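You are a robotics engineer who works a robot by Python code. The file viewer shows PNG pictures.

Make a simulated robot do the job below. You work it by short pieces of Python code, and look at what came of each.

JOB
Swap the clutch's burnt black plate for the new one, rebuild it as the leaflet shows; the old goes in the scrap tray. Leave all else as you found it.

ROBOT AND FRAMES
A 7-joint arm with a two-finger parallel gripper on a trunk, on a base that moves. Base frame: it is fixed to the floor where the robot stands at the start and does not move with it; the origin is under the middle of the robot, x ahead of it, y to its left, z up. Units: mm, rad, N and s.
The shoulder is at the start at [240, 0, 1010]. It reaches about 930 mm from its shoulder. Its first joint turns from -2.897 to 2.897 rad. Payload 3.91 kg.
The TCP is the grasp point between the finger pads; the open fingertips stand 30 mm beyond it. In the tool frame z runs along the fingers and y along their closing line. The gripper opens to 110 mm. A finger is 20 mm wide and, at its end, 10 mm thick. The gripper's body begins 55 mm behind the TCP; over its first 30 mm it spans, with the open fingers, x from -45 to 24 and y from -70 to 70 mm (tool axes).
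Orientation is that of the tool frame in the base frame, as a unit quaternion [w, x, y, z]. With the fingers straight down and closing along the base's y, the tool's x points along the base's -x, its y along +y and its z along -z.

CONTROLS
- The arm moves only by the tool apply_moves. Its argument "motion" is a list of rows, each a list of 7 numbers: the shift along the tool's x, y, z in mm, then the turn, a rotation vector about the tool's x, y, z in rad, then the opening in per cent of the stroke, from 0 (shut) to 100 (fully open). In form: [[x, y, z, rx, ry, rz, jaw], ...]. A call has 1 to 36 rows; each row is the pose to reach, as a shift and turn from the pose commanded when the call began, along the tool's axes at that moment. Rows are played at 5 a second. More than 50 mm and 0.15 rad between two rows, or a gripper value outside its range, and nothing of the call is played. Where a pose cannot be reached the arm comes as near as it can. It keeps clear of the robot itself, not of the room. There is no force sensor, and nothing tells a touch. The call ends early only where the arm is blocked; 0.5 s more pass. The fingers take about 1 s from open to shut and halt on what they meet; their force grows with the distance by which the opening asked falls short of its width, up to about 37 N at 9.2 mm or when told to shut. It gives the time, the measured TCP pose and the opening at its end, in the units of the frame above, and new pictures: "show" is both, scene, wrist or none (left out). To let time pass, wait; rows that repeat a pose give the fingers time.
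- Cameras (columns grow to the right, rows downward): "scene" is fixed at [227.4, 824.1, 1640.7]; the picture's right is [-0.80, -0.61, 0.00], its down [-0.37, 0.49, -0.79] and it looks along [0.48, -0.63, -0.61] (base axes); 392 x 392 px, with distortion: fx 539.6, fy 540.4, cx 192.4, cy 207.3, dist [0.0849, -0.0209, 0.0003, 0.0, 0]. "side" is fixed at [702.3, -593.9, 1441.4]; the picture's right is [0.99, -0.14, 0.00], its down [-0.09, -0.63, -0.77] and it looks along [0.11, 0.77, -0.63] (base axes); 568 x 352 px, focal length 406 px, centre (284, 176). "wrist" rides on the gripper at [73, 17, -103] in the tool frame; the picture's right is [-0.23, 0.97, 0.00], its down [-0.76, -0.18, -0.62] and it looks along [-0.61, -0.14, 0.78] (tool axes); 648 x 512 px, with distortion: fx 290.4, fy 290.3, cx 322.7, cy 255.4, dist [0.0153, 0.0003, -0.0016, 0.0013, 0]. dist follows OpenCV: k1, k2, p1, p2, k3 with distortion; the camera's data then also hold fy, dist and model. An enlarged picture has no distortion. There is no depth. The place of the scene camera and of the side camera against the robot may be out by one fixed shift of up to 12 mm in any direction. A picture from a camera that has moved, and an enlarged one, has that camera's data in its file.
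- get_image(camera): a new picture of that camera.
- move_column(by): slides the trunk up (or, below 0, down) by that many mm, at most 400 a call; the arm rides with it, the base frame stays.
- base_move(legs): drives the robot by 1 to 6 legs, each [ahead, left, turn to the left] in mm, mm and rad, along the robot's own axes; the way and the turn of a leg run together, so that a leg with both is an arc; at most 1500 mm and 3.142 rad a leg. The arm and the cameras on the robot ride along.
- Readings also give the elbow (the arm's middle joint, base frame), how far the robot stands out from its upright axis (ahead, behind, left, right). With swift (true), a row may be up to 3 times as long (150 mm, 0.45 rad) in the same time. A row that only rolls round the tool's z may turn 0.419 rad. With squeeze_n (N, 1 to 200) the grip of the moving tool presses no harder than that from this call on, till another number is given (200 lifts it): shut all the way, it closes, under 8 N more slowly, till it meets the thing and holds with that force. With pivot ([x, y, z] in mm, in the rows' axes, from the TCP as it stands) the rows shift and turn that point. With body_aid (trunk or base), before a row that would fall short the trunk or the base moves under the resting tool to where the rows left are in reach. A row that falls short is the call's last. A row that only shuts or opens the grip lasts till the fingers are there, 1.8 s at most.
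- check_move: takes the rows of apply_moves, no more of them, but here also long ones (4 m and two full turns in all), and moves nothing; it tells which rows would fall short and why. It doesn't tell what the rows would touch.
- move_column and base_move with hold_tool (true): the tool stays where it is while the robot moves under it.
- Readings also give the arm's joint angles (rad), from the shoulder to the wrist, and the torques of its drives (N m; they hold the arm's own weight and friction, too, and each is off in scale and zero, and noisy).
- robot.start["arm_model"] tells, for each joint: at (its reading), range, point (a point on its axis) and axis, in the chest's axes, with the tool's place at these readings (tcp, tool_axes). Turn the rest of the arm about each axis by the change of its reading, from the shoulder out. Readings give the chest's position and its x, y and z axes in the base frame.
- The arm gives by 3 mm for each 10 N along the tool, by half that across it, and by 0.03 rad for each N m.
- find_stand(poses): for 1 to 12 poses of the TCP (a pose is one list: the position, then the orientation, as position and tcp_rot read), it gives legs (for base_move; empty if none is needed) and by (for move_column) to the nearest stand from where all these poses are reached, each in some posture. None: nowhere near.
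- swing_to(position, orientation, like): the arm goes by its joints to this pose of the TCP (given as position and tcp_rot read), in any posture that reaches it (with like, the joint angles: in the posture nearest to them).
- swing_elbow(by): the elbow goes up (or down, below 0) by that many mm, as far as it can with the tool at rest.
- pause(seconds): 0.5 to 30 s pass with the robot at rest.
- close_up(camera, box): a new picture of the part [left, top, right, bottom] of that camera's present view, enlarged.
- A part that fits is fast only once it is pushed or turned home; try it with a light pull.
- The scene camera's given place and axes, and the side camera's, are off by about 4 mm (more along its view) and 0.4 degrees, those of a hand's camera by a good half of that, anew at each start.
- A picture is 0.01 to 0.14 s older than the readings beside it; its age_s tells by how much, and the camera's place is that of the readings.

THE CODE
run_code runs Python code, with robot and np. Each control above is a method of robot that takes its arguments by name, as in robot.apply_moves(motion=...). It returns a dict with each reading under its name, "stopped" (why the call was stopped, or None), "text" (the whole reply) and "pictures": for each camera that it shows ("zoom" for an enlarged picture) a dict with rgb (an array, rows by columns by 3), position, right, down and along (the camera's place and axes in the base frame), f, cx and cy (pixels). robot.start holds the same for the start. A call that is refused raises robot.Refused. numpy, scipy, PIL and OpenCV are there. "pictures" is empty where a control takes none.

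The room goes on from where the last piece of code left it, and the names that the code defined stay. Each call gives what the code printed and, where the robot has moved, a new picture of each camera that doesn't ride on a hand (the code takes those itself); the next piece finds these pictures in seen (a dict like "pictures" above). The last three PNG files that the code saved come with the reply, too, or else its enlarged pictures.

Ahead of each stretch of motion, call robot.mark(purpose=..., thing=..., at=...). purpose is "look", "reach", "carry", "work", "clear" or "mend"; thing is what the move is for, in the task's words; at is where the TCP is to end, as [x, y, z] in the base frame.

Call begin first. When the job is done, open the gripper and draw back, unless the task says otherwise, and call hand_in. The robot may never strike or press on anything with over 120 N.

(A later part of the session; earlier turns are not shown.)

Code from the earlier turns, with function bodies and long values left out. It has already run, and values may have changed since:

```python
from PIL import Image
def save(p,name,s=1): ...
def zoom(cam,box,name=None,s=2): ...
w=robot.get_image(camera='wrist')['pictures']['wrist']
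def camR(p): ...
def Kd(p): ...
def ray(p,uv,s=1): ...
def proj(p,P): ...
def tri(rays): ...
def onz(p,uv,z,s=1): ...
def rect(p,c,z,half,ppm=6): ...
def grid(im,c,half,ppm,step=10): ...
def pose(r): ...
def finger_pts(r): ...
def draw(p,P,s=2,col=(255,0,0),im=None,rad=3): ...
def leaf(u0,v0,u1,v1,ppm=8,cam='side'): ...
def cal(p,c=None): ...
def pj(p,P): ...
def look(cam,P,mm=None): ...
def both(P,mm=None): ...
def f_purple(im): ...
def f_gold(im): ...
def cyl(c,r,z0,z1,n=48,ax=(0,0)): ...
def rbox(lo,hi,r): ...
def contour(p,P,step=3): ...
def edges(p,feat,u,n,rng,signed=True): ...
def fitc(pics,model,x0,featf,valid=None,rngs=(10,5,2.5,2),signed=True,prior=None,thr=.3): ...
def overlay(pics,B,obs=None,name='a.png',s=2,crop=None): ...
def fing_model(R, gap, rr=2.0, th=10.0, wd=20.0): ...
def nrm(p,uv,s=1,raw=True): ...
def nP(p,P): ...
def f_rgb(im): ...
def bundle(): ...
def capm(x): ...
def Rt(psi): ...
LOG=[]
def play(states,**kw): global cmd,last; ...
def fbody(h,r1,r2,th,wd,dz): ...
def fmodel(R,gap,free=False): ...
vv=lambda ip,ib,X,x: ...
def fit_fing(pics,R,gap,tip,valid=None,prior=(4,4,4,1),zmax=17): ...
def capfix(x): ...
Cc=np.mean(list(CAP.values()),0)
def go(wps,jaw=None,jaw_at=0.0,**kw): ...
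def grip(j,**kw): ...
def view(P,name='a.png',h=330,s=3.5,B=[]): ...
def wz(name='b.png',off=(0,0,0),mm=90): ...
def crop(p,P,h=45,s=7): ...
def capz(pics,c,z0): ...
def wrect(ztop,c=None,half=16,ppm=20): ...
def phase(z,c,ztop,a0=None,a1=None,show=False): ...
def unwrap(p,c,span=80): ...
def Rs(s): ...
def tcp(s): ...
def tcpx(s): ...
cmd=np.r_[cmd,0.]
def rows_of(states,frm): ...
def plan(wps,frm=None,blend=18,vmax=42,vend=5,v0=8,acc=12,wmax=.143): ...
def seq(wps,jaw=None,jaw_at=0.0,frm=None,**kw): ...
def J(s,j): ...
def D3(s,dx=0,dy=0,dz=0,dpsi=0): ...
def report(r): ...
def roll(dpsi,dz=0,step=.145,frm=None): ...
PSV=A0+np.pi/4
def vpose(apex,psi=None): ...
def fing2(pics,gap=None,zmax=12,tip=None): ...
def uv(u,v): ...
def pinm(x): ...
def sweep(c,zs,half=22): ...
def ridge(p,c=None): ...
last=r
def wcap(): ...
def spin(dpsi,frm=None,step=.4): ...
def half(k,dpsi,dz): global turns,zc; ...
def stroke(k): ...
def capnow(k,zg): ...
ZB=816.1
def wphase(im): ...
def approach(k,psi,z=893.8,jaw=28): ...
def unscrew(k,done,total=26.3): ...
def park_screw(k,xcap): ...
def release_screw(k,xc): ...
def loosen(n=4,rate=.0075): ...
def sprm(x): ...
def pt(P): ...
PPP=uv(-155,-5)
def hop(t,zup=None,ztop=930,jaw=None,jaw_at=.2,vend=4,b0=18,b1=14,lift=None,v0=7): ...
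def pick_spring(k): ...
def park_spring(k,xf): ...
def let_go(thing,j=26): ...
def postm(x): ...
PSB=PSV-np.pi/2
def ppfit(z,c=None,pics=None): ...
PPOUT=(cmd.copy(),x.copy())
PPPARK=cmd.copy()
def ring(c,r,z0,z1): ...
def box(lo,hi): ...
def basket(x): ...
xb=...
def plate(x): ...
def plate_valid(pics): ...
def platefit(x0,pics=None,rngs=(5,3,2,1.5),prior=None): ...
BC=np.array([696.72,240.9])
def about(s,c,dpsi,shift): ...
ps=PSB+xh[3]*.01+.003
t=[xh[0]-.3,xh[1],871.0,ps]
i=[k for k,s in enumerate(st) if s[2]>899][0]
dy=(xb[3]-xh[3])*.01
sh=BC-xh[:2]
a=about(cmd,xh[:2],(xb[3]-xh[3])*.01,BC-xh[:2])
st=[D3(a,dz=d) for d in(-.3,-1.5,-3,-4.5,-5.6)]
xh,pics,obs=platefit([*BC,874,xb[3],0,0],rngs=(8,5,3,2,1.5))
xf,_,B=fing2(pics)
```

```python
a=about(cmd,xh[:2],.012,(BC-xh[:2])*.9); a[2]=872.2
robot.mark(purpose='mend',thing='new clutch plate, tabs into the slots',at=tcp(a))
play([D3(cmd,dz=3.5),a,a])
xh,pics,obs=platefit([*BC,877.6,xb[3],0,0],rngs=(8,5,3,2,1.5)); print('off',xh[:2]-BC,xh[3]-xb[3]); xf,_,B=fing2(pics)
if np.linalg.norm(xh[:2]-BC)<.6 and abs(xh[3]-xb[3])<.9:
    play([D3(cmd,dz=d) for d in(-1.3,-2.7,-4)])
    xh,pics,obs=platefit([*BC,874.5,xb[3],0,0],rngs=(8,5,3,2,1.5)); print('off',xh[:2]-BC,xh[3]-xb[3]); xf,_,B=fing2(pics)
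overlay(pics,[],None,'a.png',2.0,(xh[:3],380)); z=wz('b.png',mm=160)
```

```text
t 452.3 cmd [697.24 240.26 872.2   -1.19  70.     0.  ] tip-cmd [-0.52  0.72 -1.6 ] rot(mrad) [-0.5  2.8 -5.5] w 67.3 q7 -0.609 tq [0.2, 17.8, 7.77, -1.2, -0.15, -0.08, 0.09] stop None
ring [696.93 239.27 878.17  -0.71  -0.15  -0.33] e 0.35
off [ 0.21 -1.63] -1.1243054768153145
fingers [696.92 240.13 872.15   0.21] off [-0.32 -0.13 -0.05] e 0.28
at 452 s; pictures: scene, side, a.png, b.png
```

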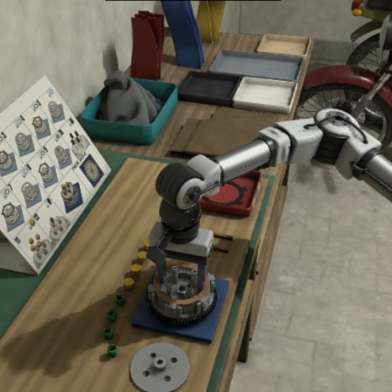

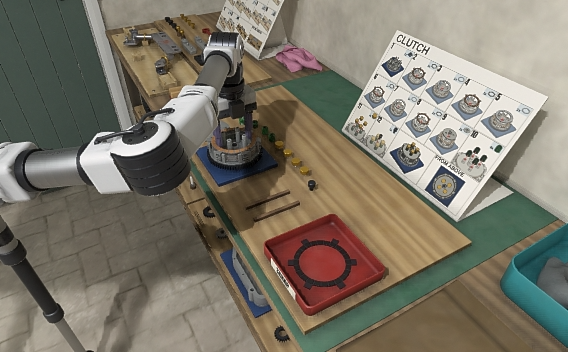

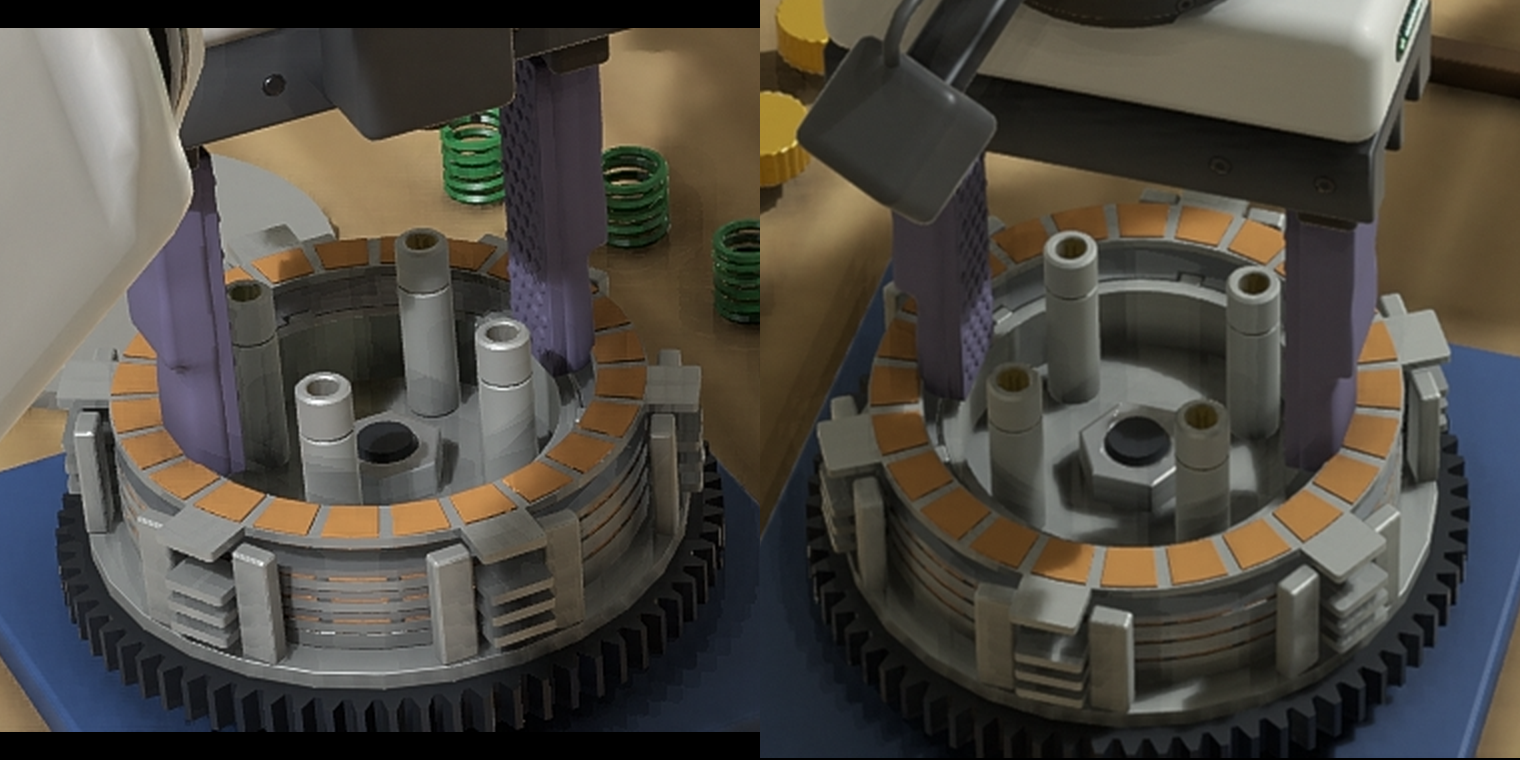

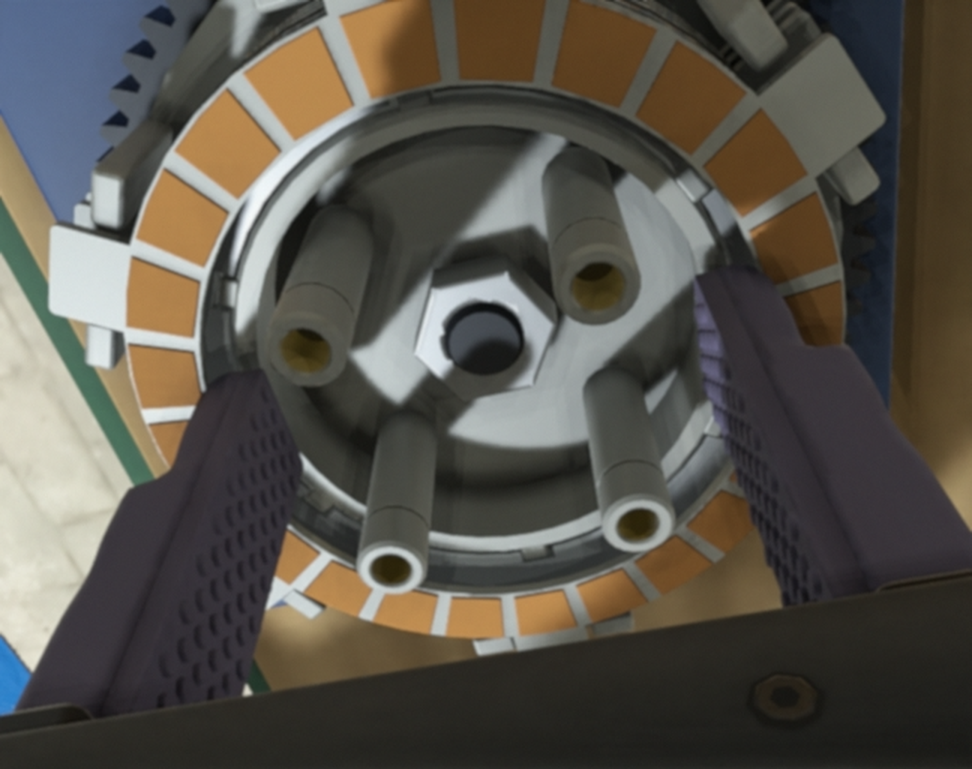

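```python
import inspect
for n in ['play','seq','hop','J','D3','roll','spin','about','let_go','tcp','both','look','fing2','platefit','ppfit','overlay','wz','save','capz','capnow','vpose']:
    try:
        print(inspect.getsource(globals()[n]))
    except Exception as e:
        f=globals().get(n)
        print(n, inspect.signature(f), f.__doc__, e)
print(cmd, BC, xb)
```

```text
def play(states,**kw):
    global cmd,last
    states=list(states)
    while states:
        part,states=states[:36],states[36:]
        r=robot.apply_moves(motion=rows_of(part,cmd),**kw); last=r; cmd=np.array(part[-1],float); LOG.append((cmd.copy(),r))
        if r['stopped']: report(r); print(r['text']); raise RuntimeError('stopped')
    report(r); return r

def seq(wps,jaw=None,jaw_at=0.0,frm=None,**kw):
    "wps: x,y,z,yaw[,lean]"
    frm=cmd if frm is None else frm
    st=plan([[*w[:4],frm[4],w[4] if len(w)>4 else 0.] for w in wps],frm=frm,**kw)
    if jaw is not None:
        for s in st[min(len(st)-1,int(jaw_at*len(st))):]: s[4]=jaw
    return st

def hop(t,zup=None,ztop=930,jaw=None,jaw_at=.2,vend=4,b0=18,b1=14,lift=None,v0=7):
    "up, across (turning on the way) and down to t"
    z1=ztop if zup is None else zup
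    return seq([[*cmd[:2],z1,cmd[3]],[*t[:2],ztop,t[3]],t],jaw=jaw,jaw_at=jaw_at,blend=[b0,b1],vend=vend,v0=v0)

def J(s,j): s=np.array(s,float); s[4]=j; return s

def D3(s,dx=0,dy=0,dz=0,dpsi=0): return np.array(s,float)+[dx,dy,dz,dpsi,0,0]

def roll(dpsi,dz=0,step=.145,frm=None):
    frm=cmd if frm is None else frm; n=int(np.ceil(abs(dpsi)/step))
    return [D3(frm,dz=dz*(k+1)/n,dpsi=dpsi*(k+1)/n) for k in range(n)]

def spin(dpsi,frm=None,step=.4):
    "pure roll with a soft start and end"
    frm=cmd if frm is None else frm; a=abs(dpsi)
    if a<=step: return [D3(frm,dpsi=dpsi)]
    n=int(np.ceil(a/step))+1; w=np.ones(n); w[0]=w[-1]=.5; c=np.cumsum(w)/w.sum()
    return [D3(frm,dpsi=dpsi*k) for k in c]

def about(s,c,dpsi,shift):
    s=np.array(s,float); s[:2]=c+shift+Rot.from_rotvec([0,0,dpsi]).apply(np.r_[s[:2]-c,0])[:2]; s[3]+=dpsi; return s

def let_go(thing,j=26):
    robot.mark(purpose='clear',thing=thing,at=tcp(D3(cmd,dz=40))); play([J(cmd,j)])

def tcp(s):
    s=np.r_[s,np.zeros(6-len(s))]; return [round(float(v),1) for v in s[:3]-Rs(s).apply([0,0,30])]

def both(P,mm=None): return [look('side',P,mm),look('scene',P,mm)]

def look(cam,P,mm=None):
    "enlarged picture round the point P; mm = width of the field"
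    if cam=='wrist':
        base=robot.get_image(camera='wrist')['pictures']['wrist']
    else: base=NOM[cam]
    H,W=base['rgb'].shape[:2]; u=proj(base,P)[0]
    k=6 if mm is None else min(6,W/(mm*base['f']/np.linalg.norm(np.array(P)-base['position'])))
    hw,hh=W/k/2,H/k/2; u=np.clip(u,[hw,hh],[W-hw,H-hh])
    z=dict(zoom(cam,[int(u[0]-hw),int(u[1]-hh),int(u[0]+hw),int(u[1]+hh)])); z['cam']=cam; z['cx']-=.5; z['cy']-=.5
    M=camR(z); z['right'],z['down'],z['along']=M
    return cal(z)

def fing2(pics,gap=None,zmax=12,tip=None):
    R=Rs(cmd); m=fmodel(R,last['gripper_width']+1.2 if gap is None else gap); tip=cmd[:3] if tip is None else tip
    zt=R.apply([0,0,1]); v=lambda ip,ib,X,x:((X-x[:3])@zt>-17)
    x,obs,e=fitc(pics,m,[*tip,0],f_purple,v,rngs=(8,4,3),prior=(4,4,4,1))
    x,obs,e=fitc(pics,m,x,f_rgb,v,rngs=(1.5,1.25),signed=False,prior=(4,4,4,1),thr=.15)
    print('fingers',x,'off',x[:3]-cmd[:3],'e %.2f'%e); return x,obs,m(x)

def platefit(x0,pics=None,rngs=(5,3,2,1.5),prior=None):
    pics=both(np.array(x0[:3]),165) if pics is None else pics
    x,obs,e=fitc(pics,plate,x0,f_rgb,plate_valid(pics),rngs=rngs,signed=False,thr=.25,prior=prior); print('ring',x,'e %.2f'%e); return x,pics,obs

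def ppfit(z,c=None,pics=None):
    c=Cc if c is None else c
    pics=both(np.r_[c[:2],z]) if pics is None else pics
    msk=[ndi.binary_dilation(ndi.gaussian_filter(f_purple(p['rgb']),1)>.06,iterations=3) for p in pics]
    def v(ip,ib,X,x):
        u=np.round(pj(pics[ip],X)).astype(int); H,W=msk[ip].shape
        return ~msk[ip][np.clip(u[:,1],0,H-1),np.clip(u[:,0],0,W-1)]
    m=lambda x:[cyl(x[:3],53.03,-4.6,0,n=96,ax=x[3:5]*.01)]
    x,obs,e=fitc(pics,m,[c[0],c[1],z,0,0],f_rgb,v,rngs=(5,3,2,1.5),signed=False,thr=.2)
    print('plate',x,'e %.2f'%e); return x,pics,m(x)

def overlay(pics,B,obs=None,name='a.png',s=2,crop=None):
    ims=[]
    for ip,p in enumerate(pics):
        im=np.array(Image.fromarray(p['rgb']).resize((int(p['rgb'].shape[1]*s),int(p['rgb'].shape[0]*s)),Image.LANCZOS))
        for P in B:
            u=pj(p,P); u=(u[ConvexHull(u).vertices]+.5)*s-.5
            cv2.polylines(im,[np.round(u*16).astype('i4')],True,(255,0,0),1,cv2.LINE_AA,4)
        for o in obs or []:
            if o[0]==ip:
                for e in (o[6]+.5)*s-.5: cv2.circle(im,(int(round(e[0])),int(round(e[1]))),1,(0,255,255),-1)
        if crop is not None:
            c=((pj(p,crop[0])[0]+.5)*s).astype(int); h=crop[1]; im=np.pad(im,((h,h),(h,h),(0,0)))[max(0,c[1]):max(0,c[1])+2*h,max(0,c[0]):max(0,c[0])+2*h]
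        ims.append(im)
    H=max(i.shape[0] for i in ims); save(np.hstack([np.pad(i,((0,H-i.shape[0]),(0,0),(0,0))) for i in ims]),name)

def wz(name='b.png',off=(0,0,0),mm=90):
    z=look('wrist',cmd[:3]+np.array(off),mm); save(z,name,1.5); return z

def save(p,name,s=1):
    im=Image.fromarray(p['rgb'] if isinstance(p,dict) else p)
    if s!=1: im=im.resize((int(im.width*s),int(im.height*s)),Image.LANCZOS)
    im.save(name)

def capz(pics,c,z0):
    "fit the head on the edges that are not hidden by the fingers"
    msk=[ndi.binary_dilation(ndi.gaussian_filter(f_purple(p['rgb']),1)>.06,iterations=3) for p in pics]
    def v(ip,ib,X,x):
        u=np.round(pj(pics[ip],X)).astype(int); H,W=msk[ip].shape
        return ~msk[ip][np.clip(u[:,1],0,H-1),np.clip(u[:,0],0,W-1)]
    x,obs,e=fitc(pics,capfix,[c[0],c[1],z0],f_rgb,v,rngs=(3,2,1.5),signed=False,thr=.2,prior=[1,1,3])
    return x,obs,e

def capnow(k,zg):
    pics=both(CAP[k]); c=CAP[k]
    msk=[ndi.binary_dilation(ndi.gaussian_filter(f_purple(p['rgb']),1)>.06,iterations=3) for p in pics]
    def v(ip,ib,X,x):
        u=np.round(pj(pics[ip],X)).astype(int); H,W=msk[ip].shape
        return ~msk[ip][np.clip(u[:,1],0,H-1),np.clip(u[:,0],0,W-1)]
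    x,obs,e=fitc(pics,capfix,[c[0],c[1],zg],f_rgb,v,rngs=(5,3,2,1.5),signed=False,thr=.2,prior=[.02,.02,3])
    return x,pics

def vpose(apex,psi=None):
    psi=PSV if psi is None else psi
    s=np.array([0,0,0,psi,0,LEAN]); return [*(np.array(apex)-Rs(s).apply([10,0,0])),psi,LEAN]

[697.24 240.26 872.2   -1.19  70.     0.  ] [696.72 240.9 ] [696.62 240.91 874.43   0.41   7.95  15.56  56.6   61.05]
at 452 s; pictures: none, as the robot has not moved
```

```python
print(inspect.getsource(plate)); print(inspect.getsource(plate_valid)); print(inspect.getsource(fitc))
x,pics,obs=platefit([696.85,240.4,877.8,-0.7])
overlay(pics,[],obs,'a.png',1.6)
w=robot.get_image(camera='wrist')['pictures']['wrist']; save(w,'b.png',1.6)
print(last['text'])
```

```text
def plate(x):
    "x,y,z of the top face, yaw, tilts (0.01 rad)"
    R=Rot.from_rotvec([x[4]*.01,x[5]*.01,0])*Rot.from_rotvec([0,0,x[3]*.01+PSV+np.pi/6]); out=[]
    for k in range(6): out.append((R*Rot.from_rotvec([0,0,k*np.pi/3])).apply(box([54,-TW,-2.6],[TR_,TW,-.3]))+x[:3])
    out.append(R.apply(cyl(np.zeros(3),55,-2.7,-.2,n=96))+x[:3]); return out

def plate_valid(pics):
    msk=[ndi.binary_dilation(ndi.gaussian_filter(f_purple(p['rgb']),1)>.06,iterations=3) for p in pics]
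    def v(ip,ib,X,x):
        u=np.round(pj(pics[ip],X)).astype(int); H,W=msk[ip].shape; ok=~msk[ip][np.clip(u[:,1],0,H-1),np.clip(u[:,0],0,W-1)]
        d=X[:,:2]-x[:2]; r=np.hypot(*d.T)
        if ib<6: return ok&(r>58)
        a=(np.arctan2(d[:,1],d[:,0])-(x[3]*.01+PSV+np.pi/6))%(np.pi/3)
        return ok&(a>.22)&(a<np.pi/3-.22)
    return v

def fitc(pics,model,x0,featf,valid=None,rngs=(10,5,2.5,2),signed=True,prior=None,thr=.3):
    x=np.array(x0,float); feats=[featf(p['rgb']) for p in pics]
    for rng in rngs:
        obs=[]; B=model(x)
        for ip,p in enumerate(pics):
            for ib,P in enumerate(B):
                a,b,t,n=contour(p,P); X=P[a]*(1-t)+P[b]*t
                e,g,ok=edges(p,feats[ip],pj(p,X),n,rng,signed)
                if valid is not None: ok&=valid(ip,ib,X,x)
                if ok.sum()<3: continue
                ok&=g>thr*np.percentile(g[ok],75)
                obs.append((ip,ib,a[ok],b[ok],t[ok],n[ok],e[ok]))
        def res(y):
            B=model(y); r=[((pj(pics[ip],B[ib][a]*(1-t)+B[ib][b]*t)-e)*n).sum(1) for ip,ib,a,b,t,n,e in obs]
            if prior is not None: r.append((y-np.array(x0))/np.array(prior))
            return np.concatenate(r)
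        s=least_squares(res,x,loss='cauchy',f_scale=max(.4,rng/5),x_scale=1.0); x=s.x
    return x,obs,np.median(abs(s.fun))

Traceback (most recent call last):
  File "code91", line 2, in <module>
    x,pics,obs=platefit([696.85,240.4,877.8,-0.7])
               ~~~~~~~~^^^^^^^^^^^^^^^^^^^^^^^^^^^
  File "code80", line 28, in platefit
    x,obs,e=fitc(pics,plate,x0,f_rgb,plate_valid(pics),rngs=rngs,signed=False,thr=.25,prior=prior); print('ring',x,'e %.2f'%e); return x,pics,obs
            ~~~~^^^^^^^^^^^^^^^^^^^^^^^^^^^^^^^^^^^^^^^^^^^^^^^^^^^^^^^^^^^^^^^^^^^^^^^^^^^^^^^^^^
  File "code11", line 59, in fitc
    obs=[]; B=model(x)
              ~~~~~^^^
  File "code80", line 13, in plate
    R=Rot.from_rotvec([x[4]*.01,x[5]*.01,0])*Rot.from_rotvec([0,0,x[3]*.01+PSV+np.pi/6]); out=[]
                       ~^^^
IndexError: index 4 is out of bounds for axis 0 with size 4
at 452 s; pictures: 665_zoom.png, 666_zoom.png
```

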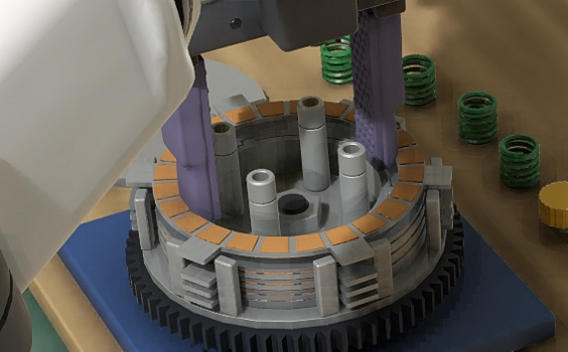

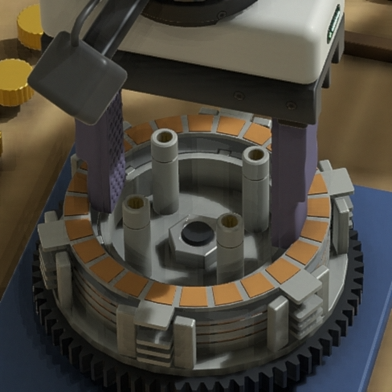

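```python
x,pics,obs=platefit([696.85,240.4,877.8,-0.7,0,0])
x2,pics,obs=platefit([696.85,240.4,877.8,-0.7,0,0],pics=pics,prior=[3,3,3,3,.01,.01])
overlay(pics,[],obs,'a.png',1.6)
w=robot.get_image(camera='wrist')['pictures']['wrist']; save(w,'b.png',1.6)
ims=[]
for k in range(6):
    a=PSV+np.pi/6+k*np.pi/3
    P=np.r_[np.array(BC)+60*np.array([np.cos(a),np.sin(a)]),875]
    row=[]
    for cam in ['side','scene']:
        z=look(cam,P); u=pj(z,P[None])[0]; h=45
        im=np.pad(z['rgb'],((h,h),(h,h),(0,0)))[int(u[1]):int(u[1])+2*h,int(u[0]):int(u[0])+2*h]
        row.append(np.array(Image.fromarray(im).resize((270,270),Image.LANCZOS)))
    ims.append(np.vstack(row))
save(np.hstack(ims),'c.png')
print(last['text'])
```

```text
ring [696.9  240.65 877.35  -0.29  -0.26  -0.1 ] e 0.29
ring [696.86 240.71 877.37  -0.17  -0.    -0.  ] e 0.29
time_s: 452.3
position: [696.8, 241.0, 900.6]
tcp_rot: [-0.001, 0.564, 0.826, -0.001]
gripper_width: 67.3
joint angles: [0.387, 1.763, -1.499, 1.71, -1.367, 1.614, -0.609]
joint torques: [0.2, 17.8, 7.77, -1.2, -0.15, -0.08, 0.09]
elbow: [580.3, -102.1, 1082.3]
joints allow a turn about the tool's z of: [3.665, -2.269]
trunk travel left (down, up): [-525.0, 157.0]
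robot x, y, heading: [0.8, -3.3, -0.006]
stands out: [758.0, 340.0, 340.0, 340.0]
chest position: [139.7, -0.1, 1011.0]
chest axes: [[1.0, 0.0, 0.0], [0.0, 1.0, 0.0], [0.0, 0.0, 1.0]]
at 452 s; pictures: a.png, b.png, c.png
```

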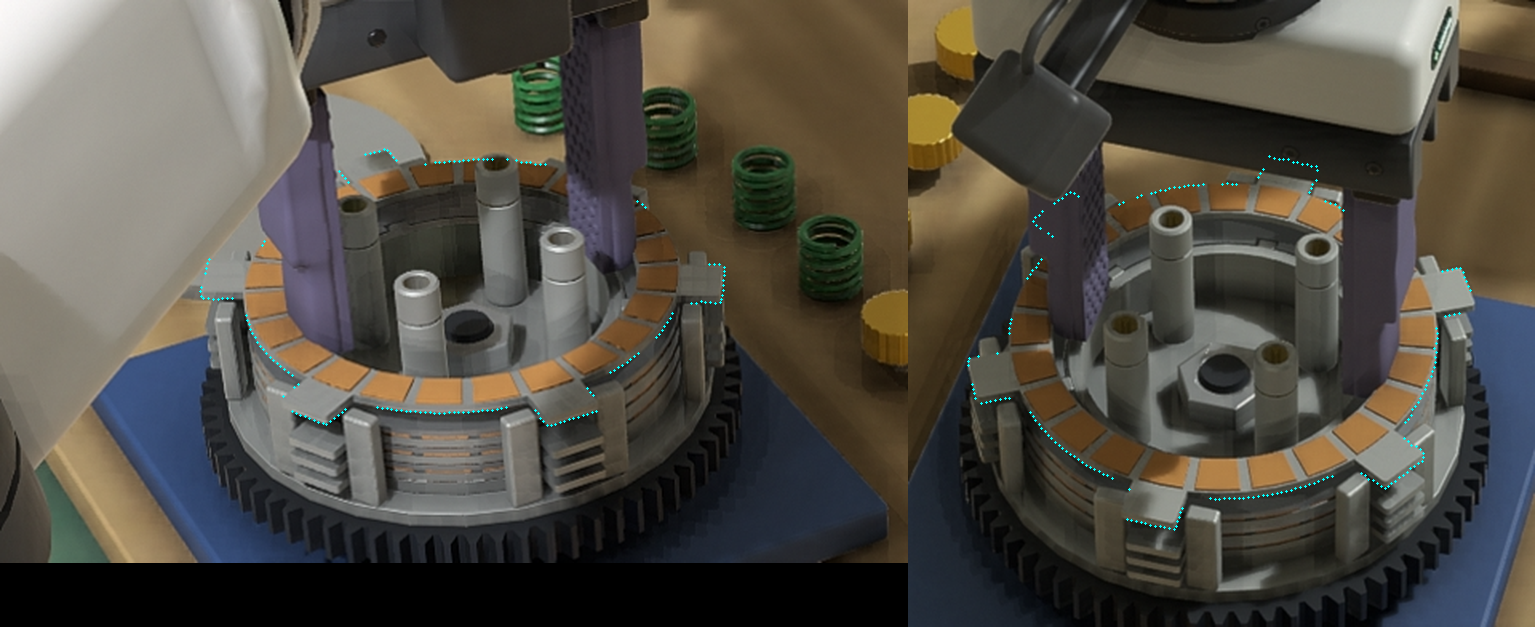

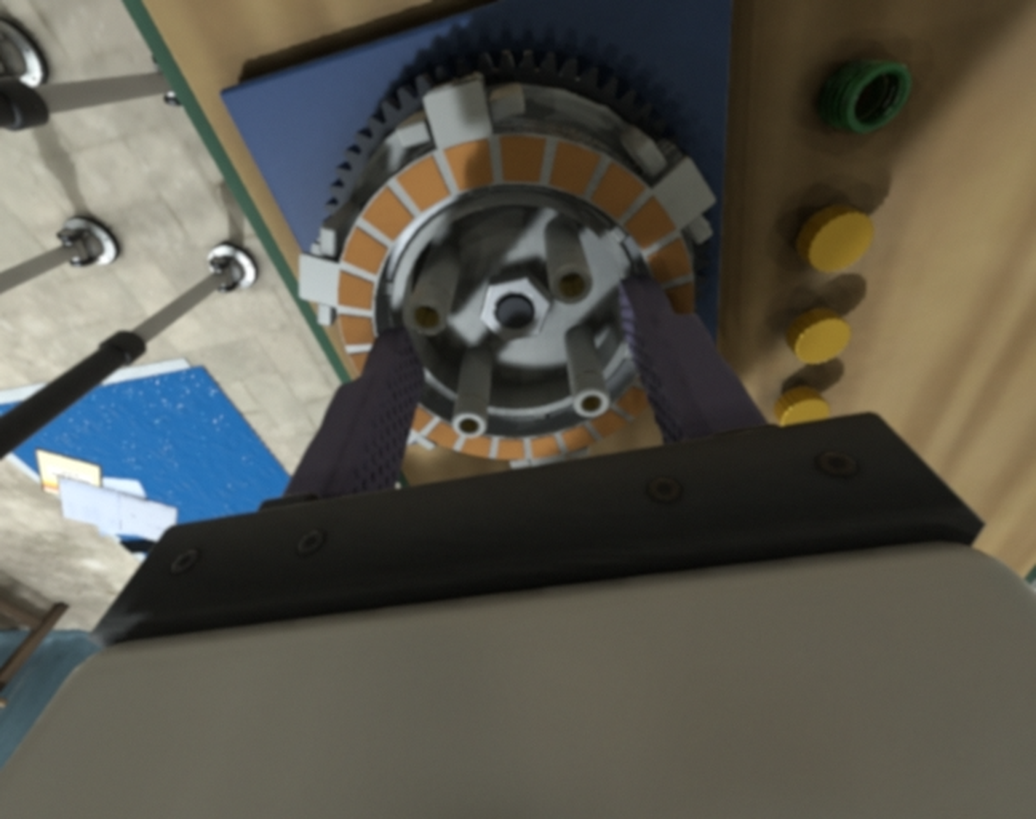

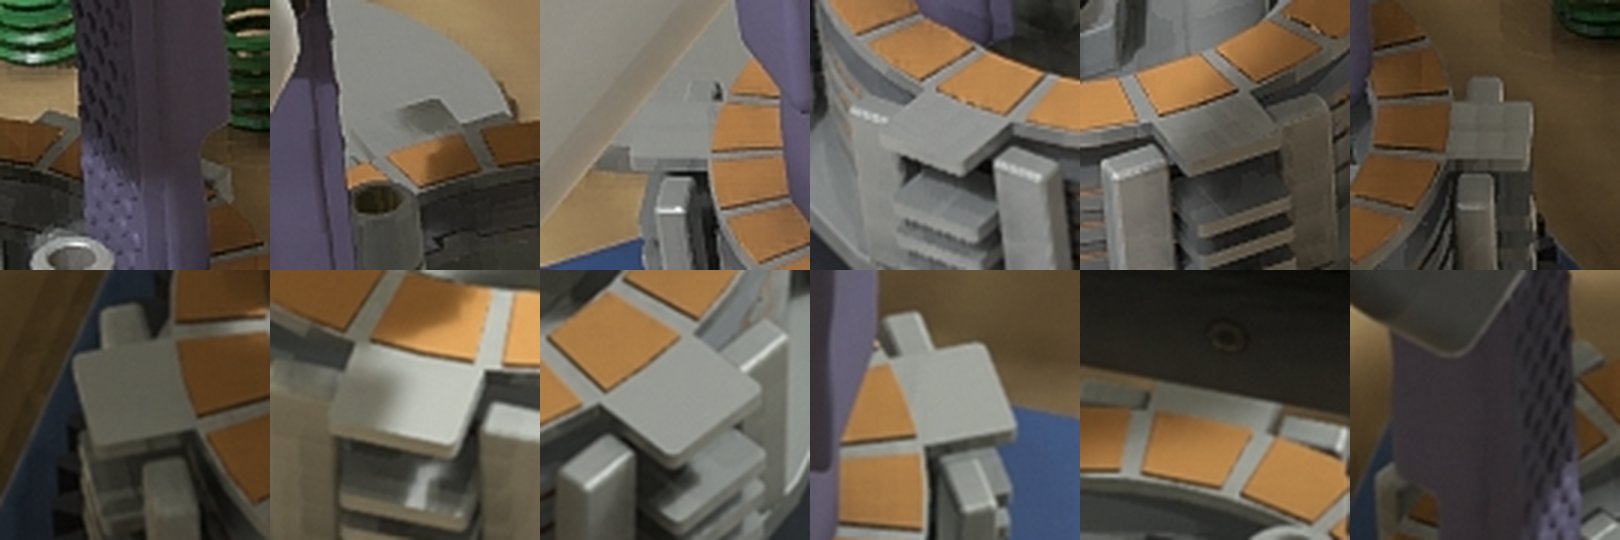

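```python
t=D3(cmd,-.15,.3,0,.008)
robot.mark(purpose='carry',thing='new friction plate',at=tcp(D3(t,dz=-2)))
play([D3(t,dz=.1),D3(t,dz=-.5),D3(t,dz=-1.2),D3(t,dz=-2)])
x,pics,obs=platefit([696.8,240.8,875.8,0.2,0,0])
fing2(pics)
overlay(pics,[],obs,'a.png',1.6)
```

```text
t 453.4 cmd [697.09 240.56 870.2   -1.18  70.     0.  ] tip-cmd [-0.57 -0.48 -0.3 ] rot(mrad) [-0.5  2.8 -3.5] w 67.3 q7 -0.618 tq [-0.3, 17.47, 7.67, -0.72, -0.04, -0.08, 0.05] stop None
ring [697.01 240.37 876.06   0.6   -0.26  -0.38] e 0.31
fingers [697.02 240.12 871.2    0.36] off [-0.07 -0.43  1.  ] e 0.27
at 453 s; pictures: scene, side, a.png
```

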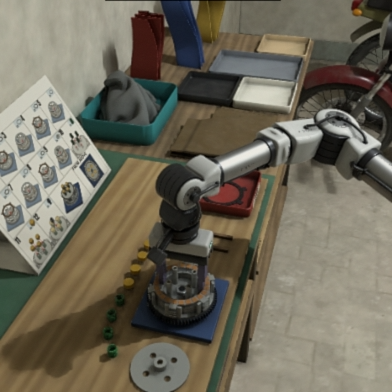

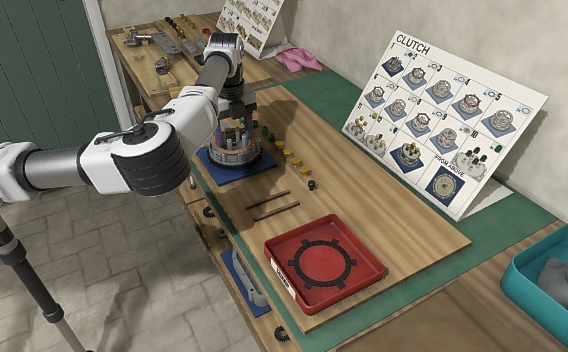

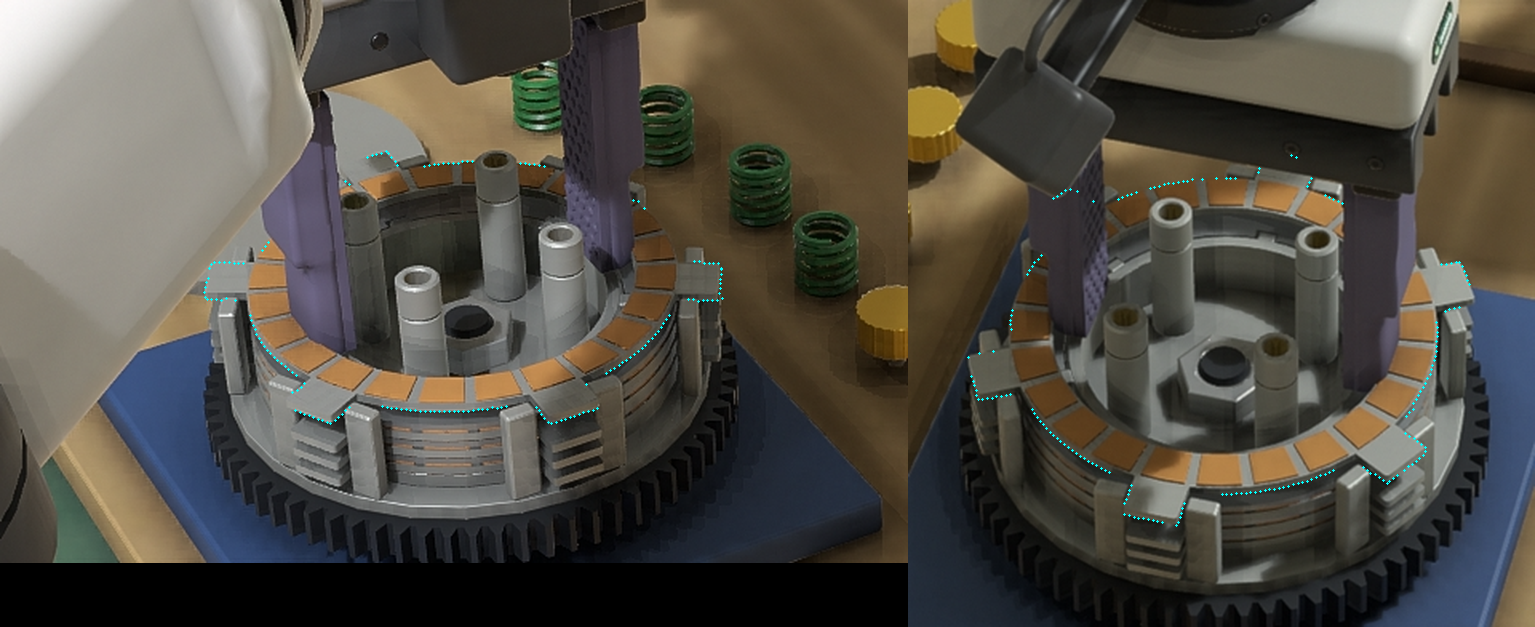

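```python
robot.mark(purpose='carry',thing='new friction plate',at=tcp(D3(cmd,dz=-1.8)))
play([D3(cmd,dy=.1,dz=-.9),D3(cmd,dy=.2,dz=-1.8)])
x,pics,obs=platefit([696.9,240.5,874.3,0.5,0,0])
fing2(pics)
overlay(pics,[],obs,'a.png',1.6)
```

```text
t 454.0 cmd [697.09 240.76 868.4   -1.18  70.     0.  ] tip-cmd [ 0.38  0.96 -0.1 ] rot(mrad) [ 0.6  4.4 -6.3] w 67.3 q7 -0.614 tq [-1.02, 17.89, 7.66, -1.18, -0.13, -0.41, 0.02] stop None
ring [697.1  241.19 874.89   0.55  -0.46  -0.16] e 0.28
fingers [697.22 240.8  869.8    0.25] off [0.13 0.04 1.4 ] e 0.25
at 454 s; pictures: scene, side, a.png
```

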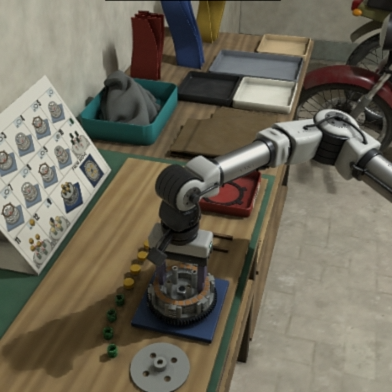

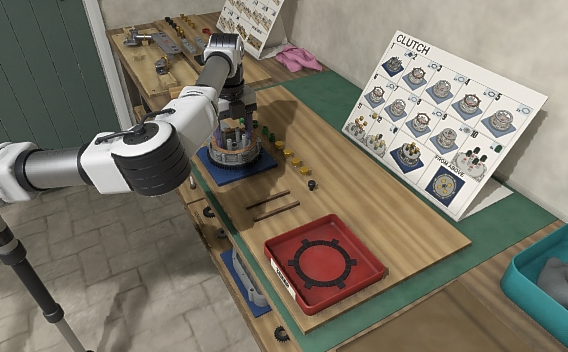

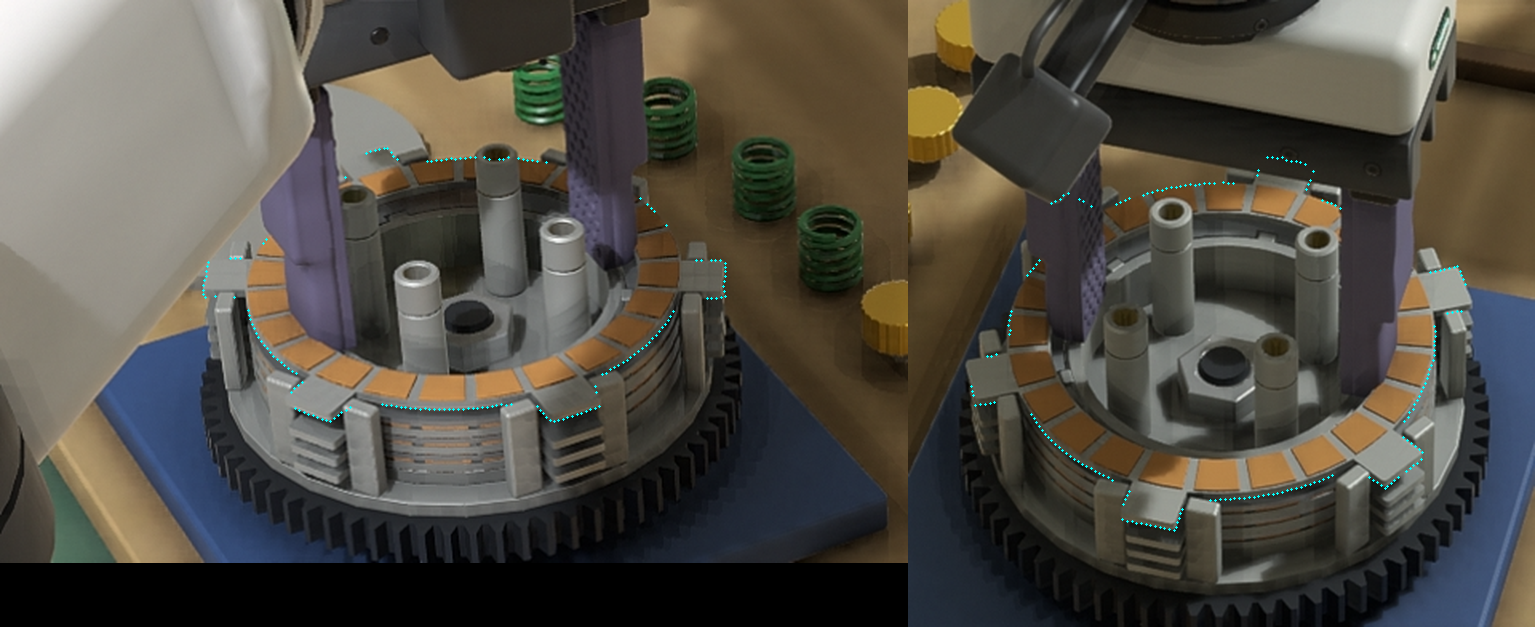

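```python
robot.mark(purpose='clear',thing='new friction plate',at=tcp(D3(cmd,dz=40)))
play([J(cmd,58)])
x,pics,obs=platefit([696.9,240.9,872.5,0.5,0,0])
overlay(pics,[],obs,'a.png',1.6)
print(PPPARK,PPP,PPOUT)
```

```text
t 454.6 cmd [697.09 240.76 868.4   -1.18  58.     0.  ] tip-cmd [ 0.34  1.24 -0.1 ] rot(mrad) [-3.3  2.2  0.9] w 57.4 q7 -0.621 tq [-0.18, 17.47, 7.66, -1.31, 0.01, -0.01, 0.01] stop None
ring [697.66 240.7  871.84   0.56   0.24   1.94] e 0.38
[635.43 383.3  821.3   -1.2    0.     0.  ] [635.43 383.3 ] (array([696.84, 241.37, 903.3 ,  -1.2 ,   0.  ,   0.  ]), array([696.88, 240.45, 902.03,   0.01,  -0.06]))
at 455 s; pictures: scene, side, a.png
```

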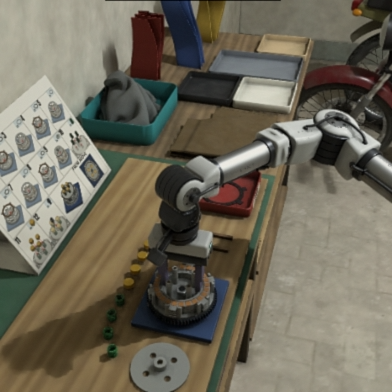

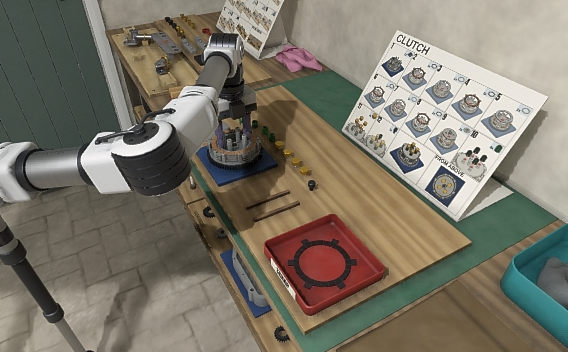

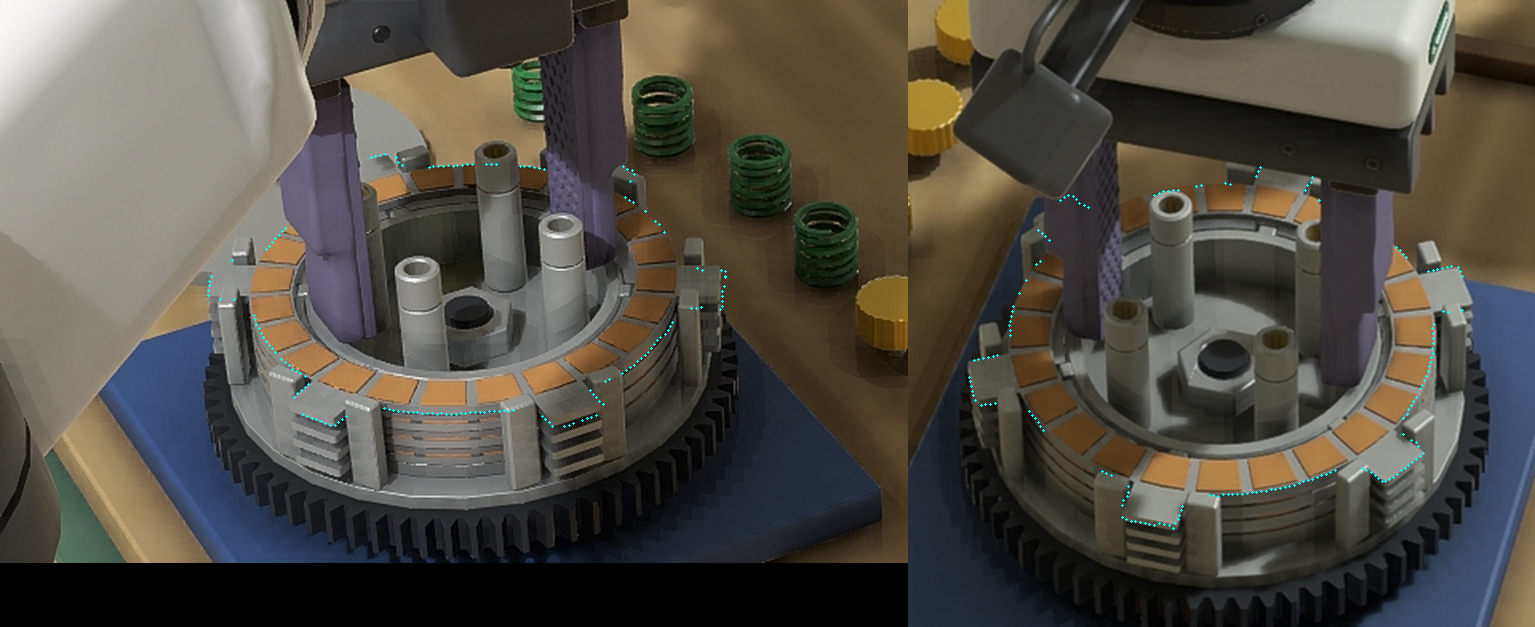

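```python
x,pics,B=ppfit(ZB+4.6,c=PPP)
overlay(pics,B,None,'a.png',1.6)
for i,(c,r) in enumerate(LOG):
    if abs(c[3]-PSB)<.02 and (abs(c[0]-635.4)<3 or (abs(c[0]-697)<3 and c[4]<40)): print(i,c,r['time_s'],r['position'],r['gripper_width'],r['joint_angles'] if 'joint_angles' in r else '')
print(last.keys())
```

```text
plate [635.78 382.98 819.34  -0.03  -0.34] e 0.06
135 [696.79 241.02 878.8   -1.2    0.     0.  ] 417.6 [696.2, 241.7, 909.3] 23.4 
136 [696.79 241.02 910.8   -1.2    0.     0.  ] 419.3 [695.4, 242.5, 940.6] 0.1 
137 [696.79 241.02 877.8   -1.2    0.     0.  ] 421.7 [695.8, 240.7, 908.5] 23.4 
138 [696.79 241.02 882.8   -1.2    0.     0.  ] 422.6 [696.2, 242.1, 911.9] 23.0 
139 [697.14 241.62 887.3   -1.2    0.     0.  ] 423.6 [695.4, 242.4, 917.0] 23.0 
140 [696.84 241.37 893.3   -1.2    0.     0.  ] 424.8 [696.6, 242.4, 922.4] 23.0 
141 [696.84 241.37 903.3   -1.2    0.     0.  ] 425.7 [696.9, 242.3, 932.8] 23.0 
142 [635.43 383.3  821.3   -1.2    0.     0.  ] 428.3 [635.5, 384.1, 851.6] 23.0 
143 [635.43 383.3  821.3   -1.2   31.     0.  ] 429.0 [635.5, 384.2, 851.6] 31.0 
dict_keys(['stopped', 'text', 'time_s', 'position', 'tcp_rot', 'gripper_width', 'joint angles', 'joint torques', 'elbow', "joints allow a turn about the tool's z of", 'trunk travel left (down, up)', 'robot x, y, heading', 'stands out', 'chest position', 'chest axes', 'pictures'])
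at 455 s; pictures: a.png
```

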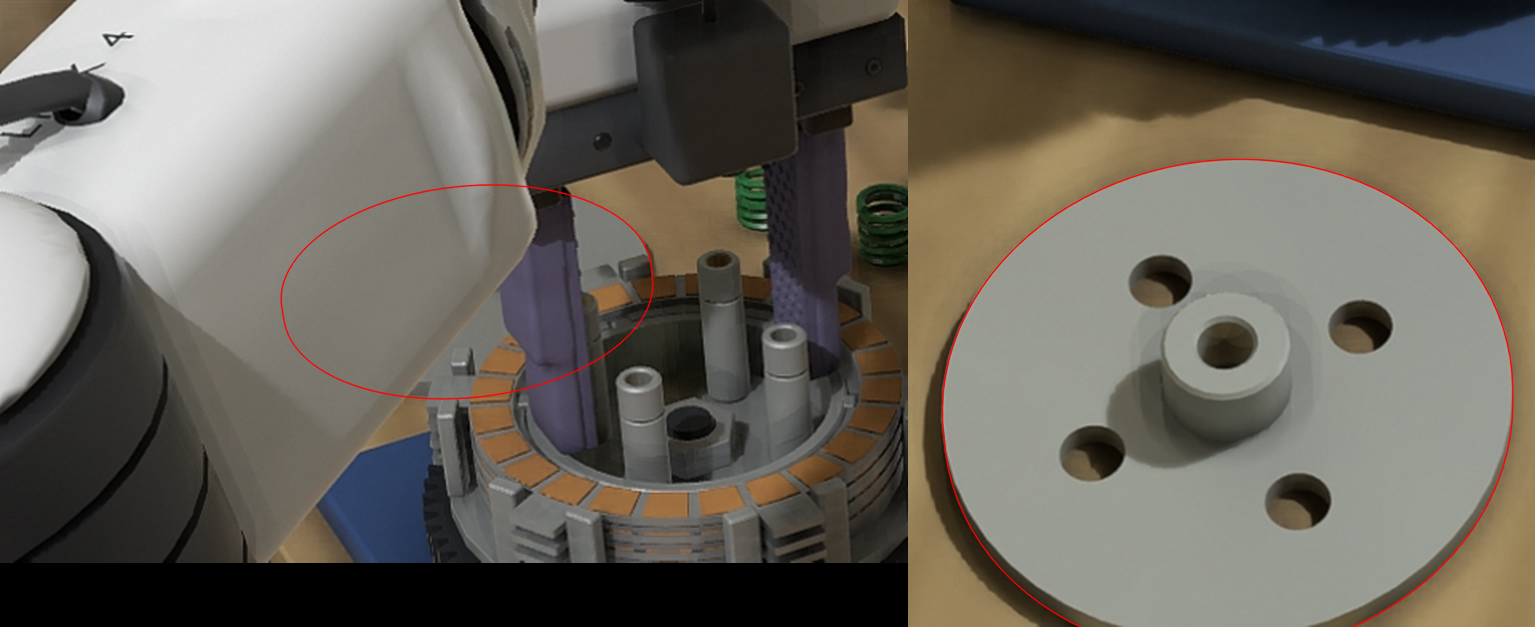

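```python
t=[635.3,383.4,821.3,PSB]
robot.mark(purpose='reach',thing='pressure plate',at=tcp(t))
st=seq([[*cmd[:2],918,cmd[3]],[650,350,912,PSB],[*t[:2],868,PSB],t],blend=[16,25,22],vend=4,v0=7)
k=next(i for i,s in enumerate(st) if s[2]>903)
for s in st[k+1:]: s[4]=33
print(np.array(st))
play(st)
x,pics,obs=platefit([696.9,240.9,872.3,0.5,0,0],prior=[1,1,3,2,1,1])
overlay(pics,[],obs,'a.png',1.6)
p2=both(np.r_[PPP,828]); f=fing2(p2); overlay(p2,f[2],None,'b.png',1.6)
wz('c.png',mm=130)
```

```text
[[697.09 240.76 880.23  -1.18  58.     0.  ]
 [697.08 240.79 902.6   -1.18  58.     0.  ]
 [687.63 262.7  916.79  -1.19  58.     0.  ]
 [672.1  298.74 914.82  -1.19  33.     0.  ]
 [657.14 333.42 912.5   -1.19  33.     0.  ]
 [645.64 359.9  898.22  -1.2   33.     0.  ]
 [638.68 375.71 876.94  -1.2   33.     0.  ]
 [635.63 382.64 856.22  -1.2   33.     0.  ]
 [635.3  383.4  839.34  -1.2   33.     0.  ]
 [635.3  383.4  827.69  -1.2   33.     0.  ]
 [635.3  383.4  821.3   -1.2   33.     0.  ]]
t 457.2 cmd [635.3 383.4 821.3  -1.2  33.    0. ] tip-cmd [ 1.35  1.47 -0.4 ] rot(mrad) [-1.1 -1.7 -5.4] w 33.2 q7 -0.382 tq [-0.31, 19.42, 8.1, -0.79, 0.03, -0.07, 0.07] stop None
ring [697.7  240.42 871.81   2.41   0.58   1.28] e 0.30
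fingers [636.34 383.04 821.12   0.7 ] off [ 1.04 -0.36 -0.18] e 0.20
at 457 s; pictures: scene, side, a.png, b.png, c.png
```

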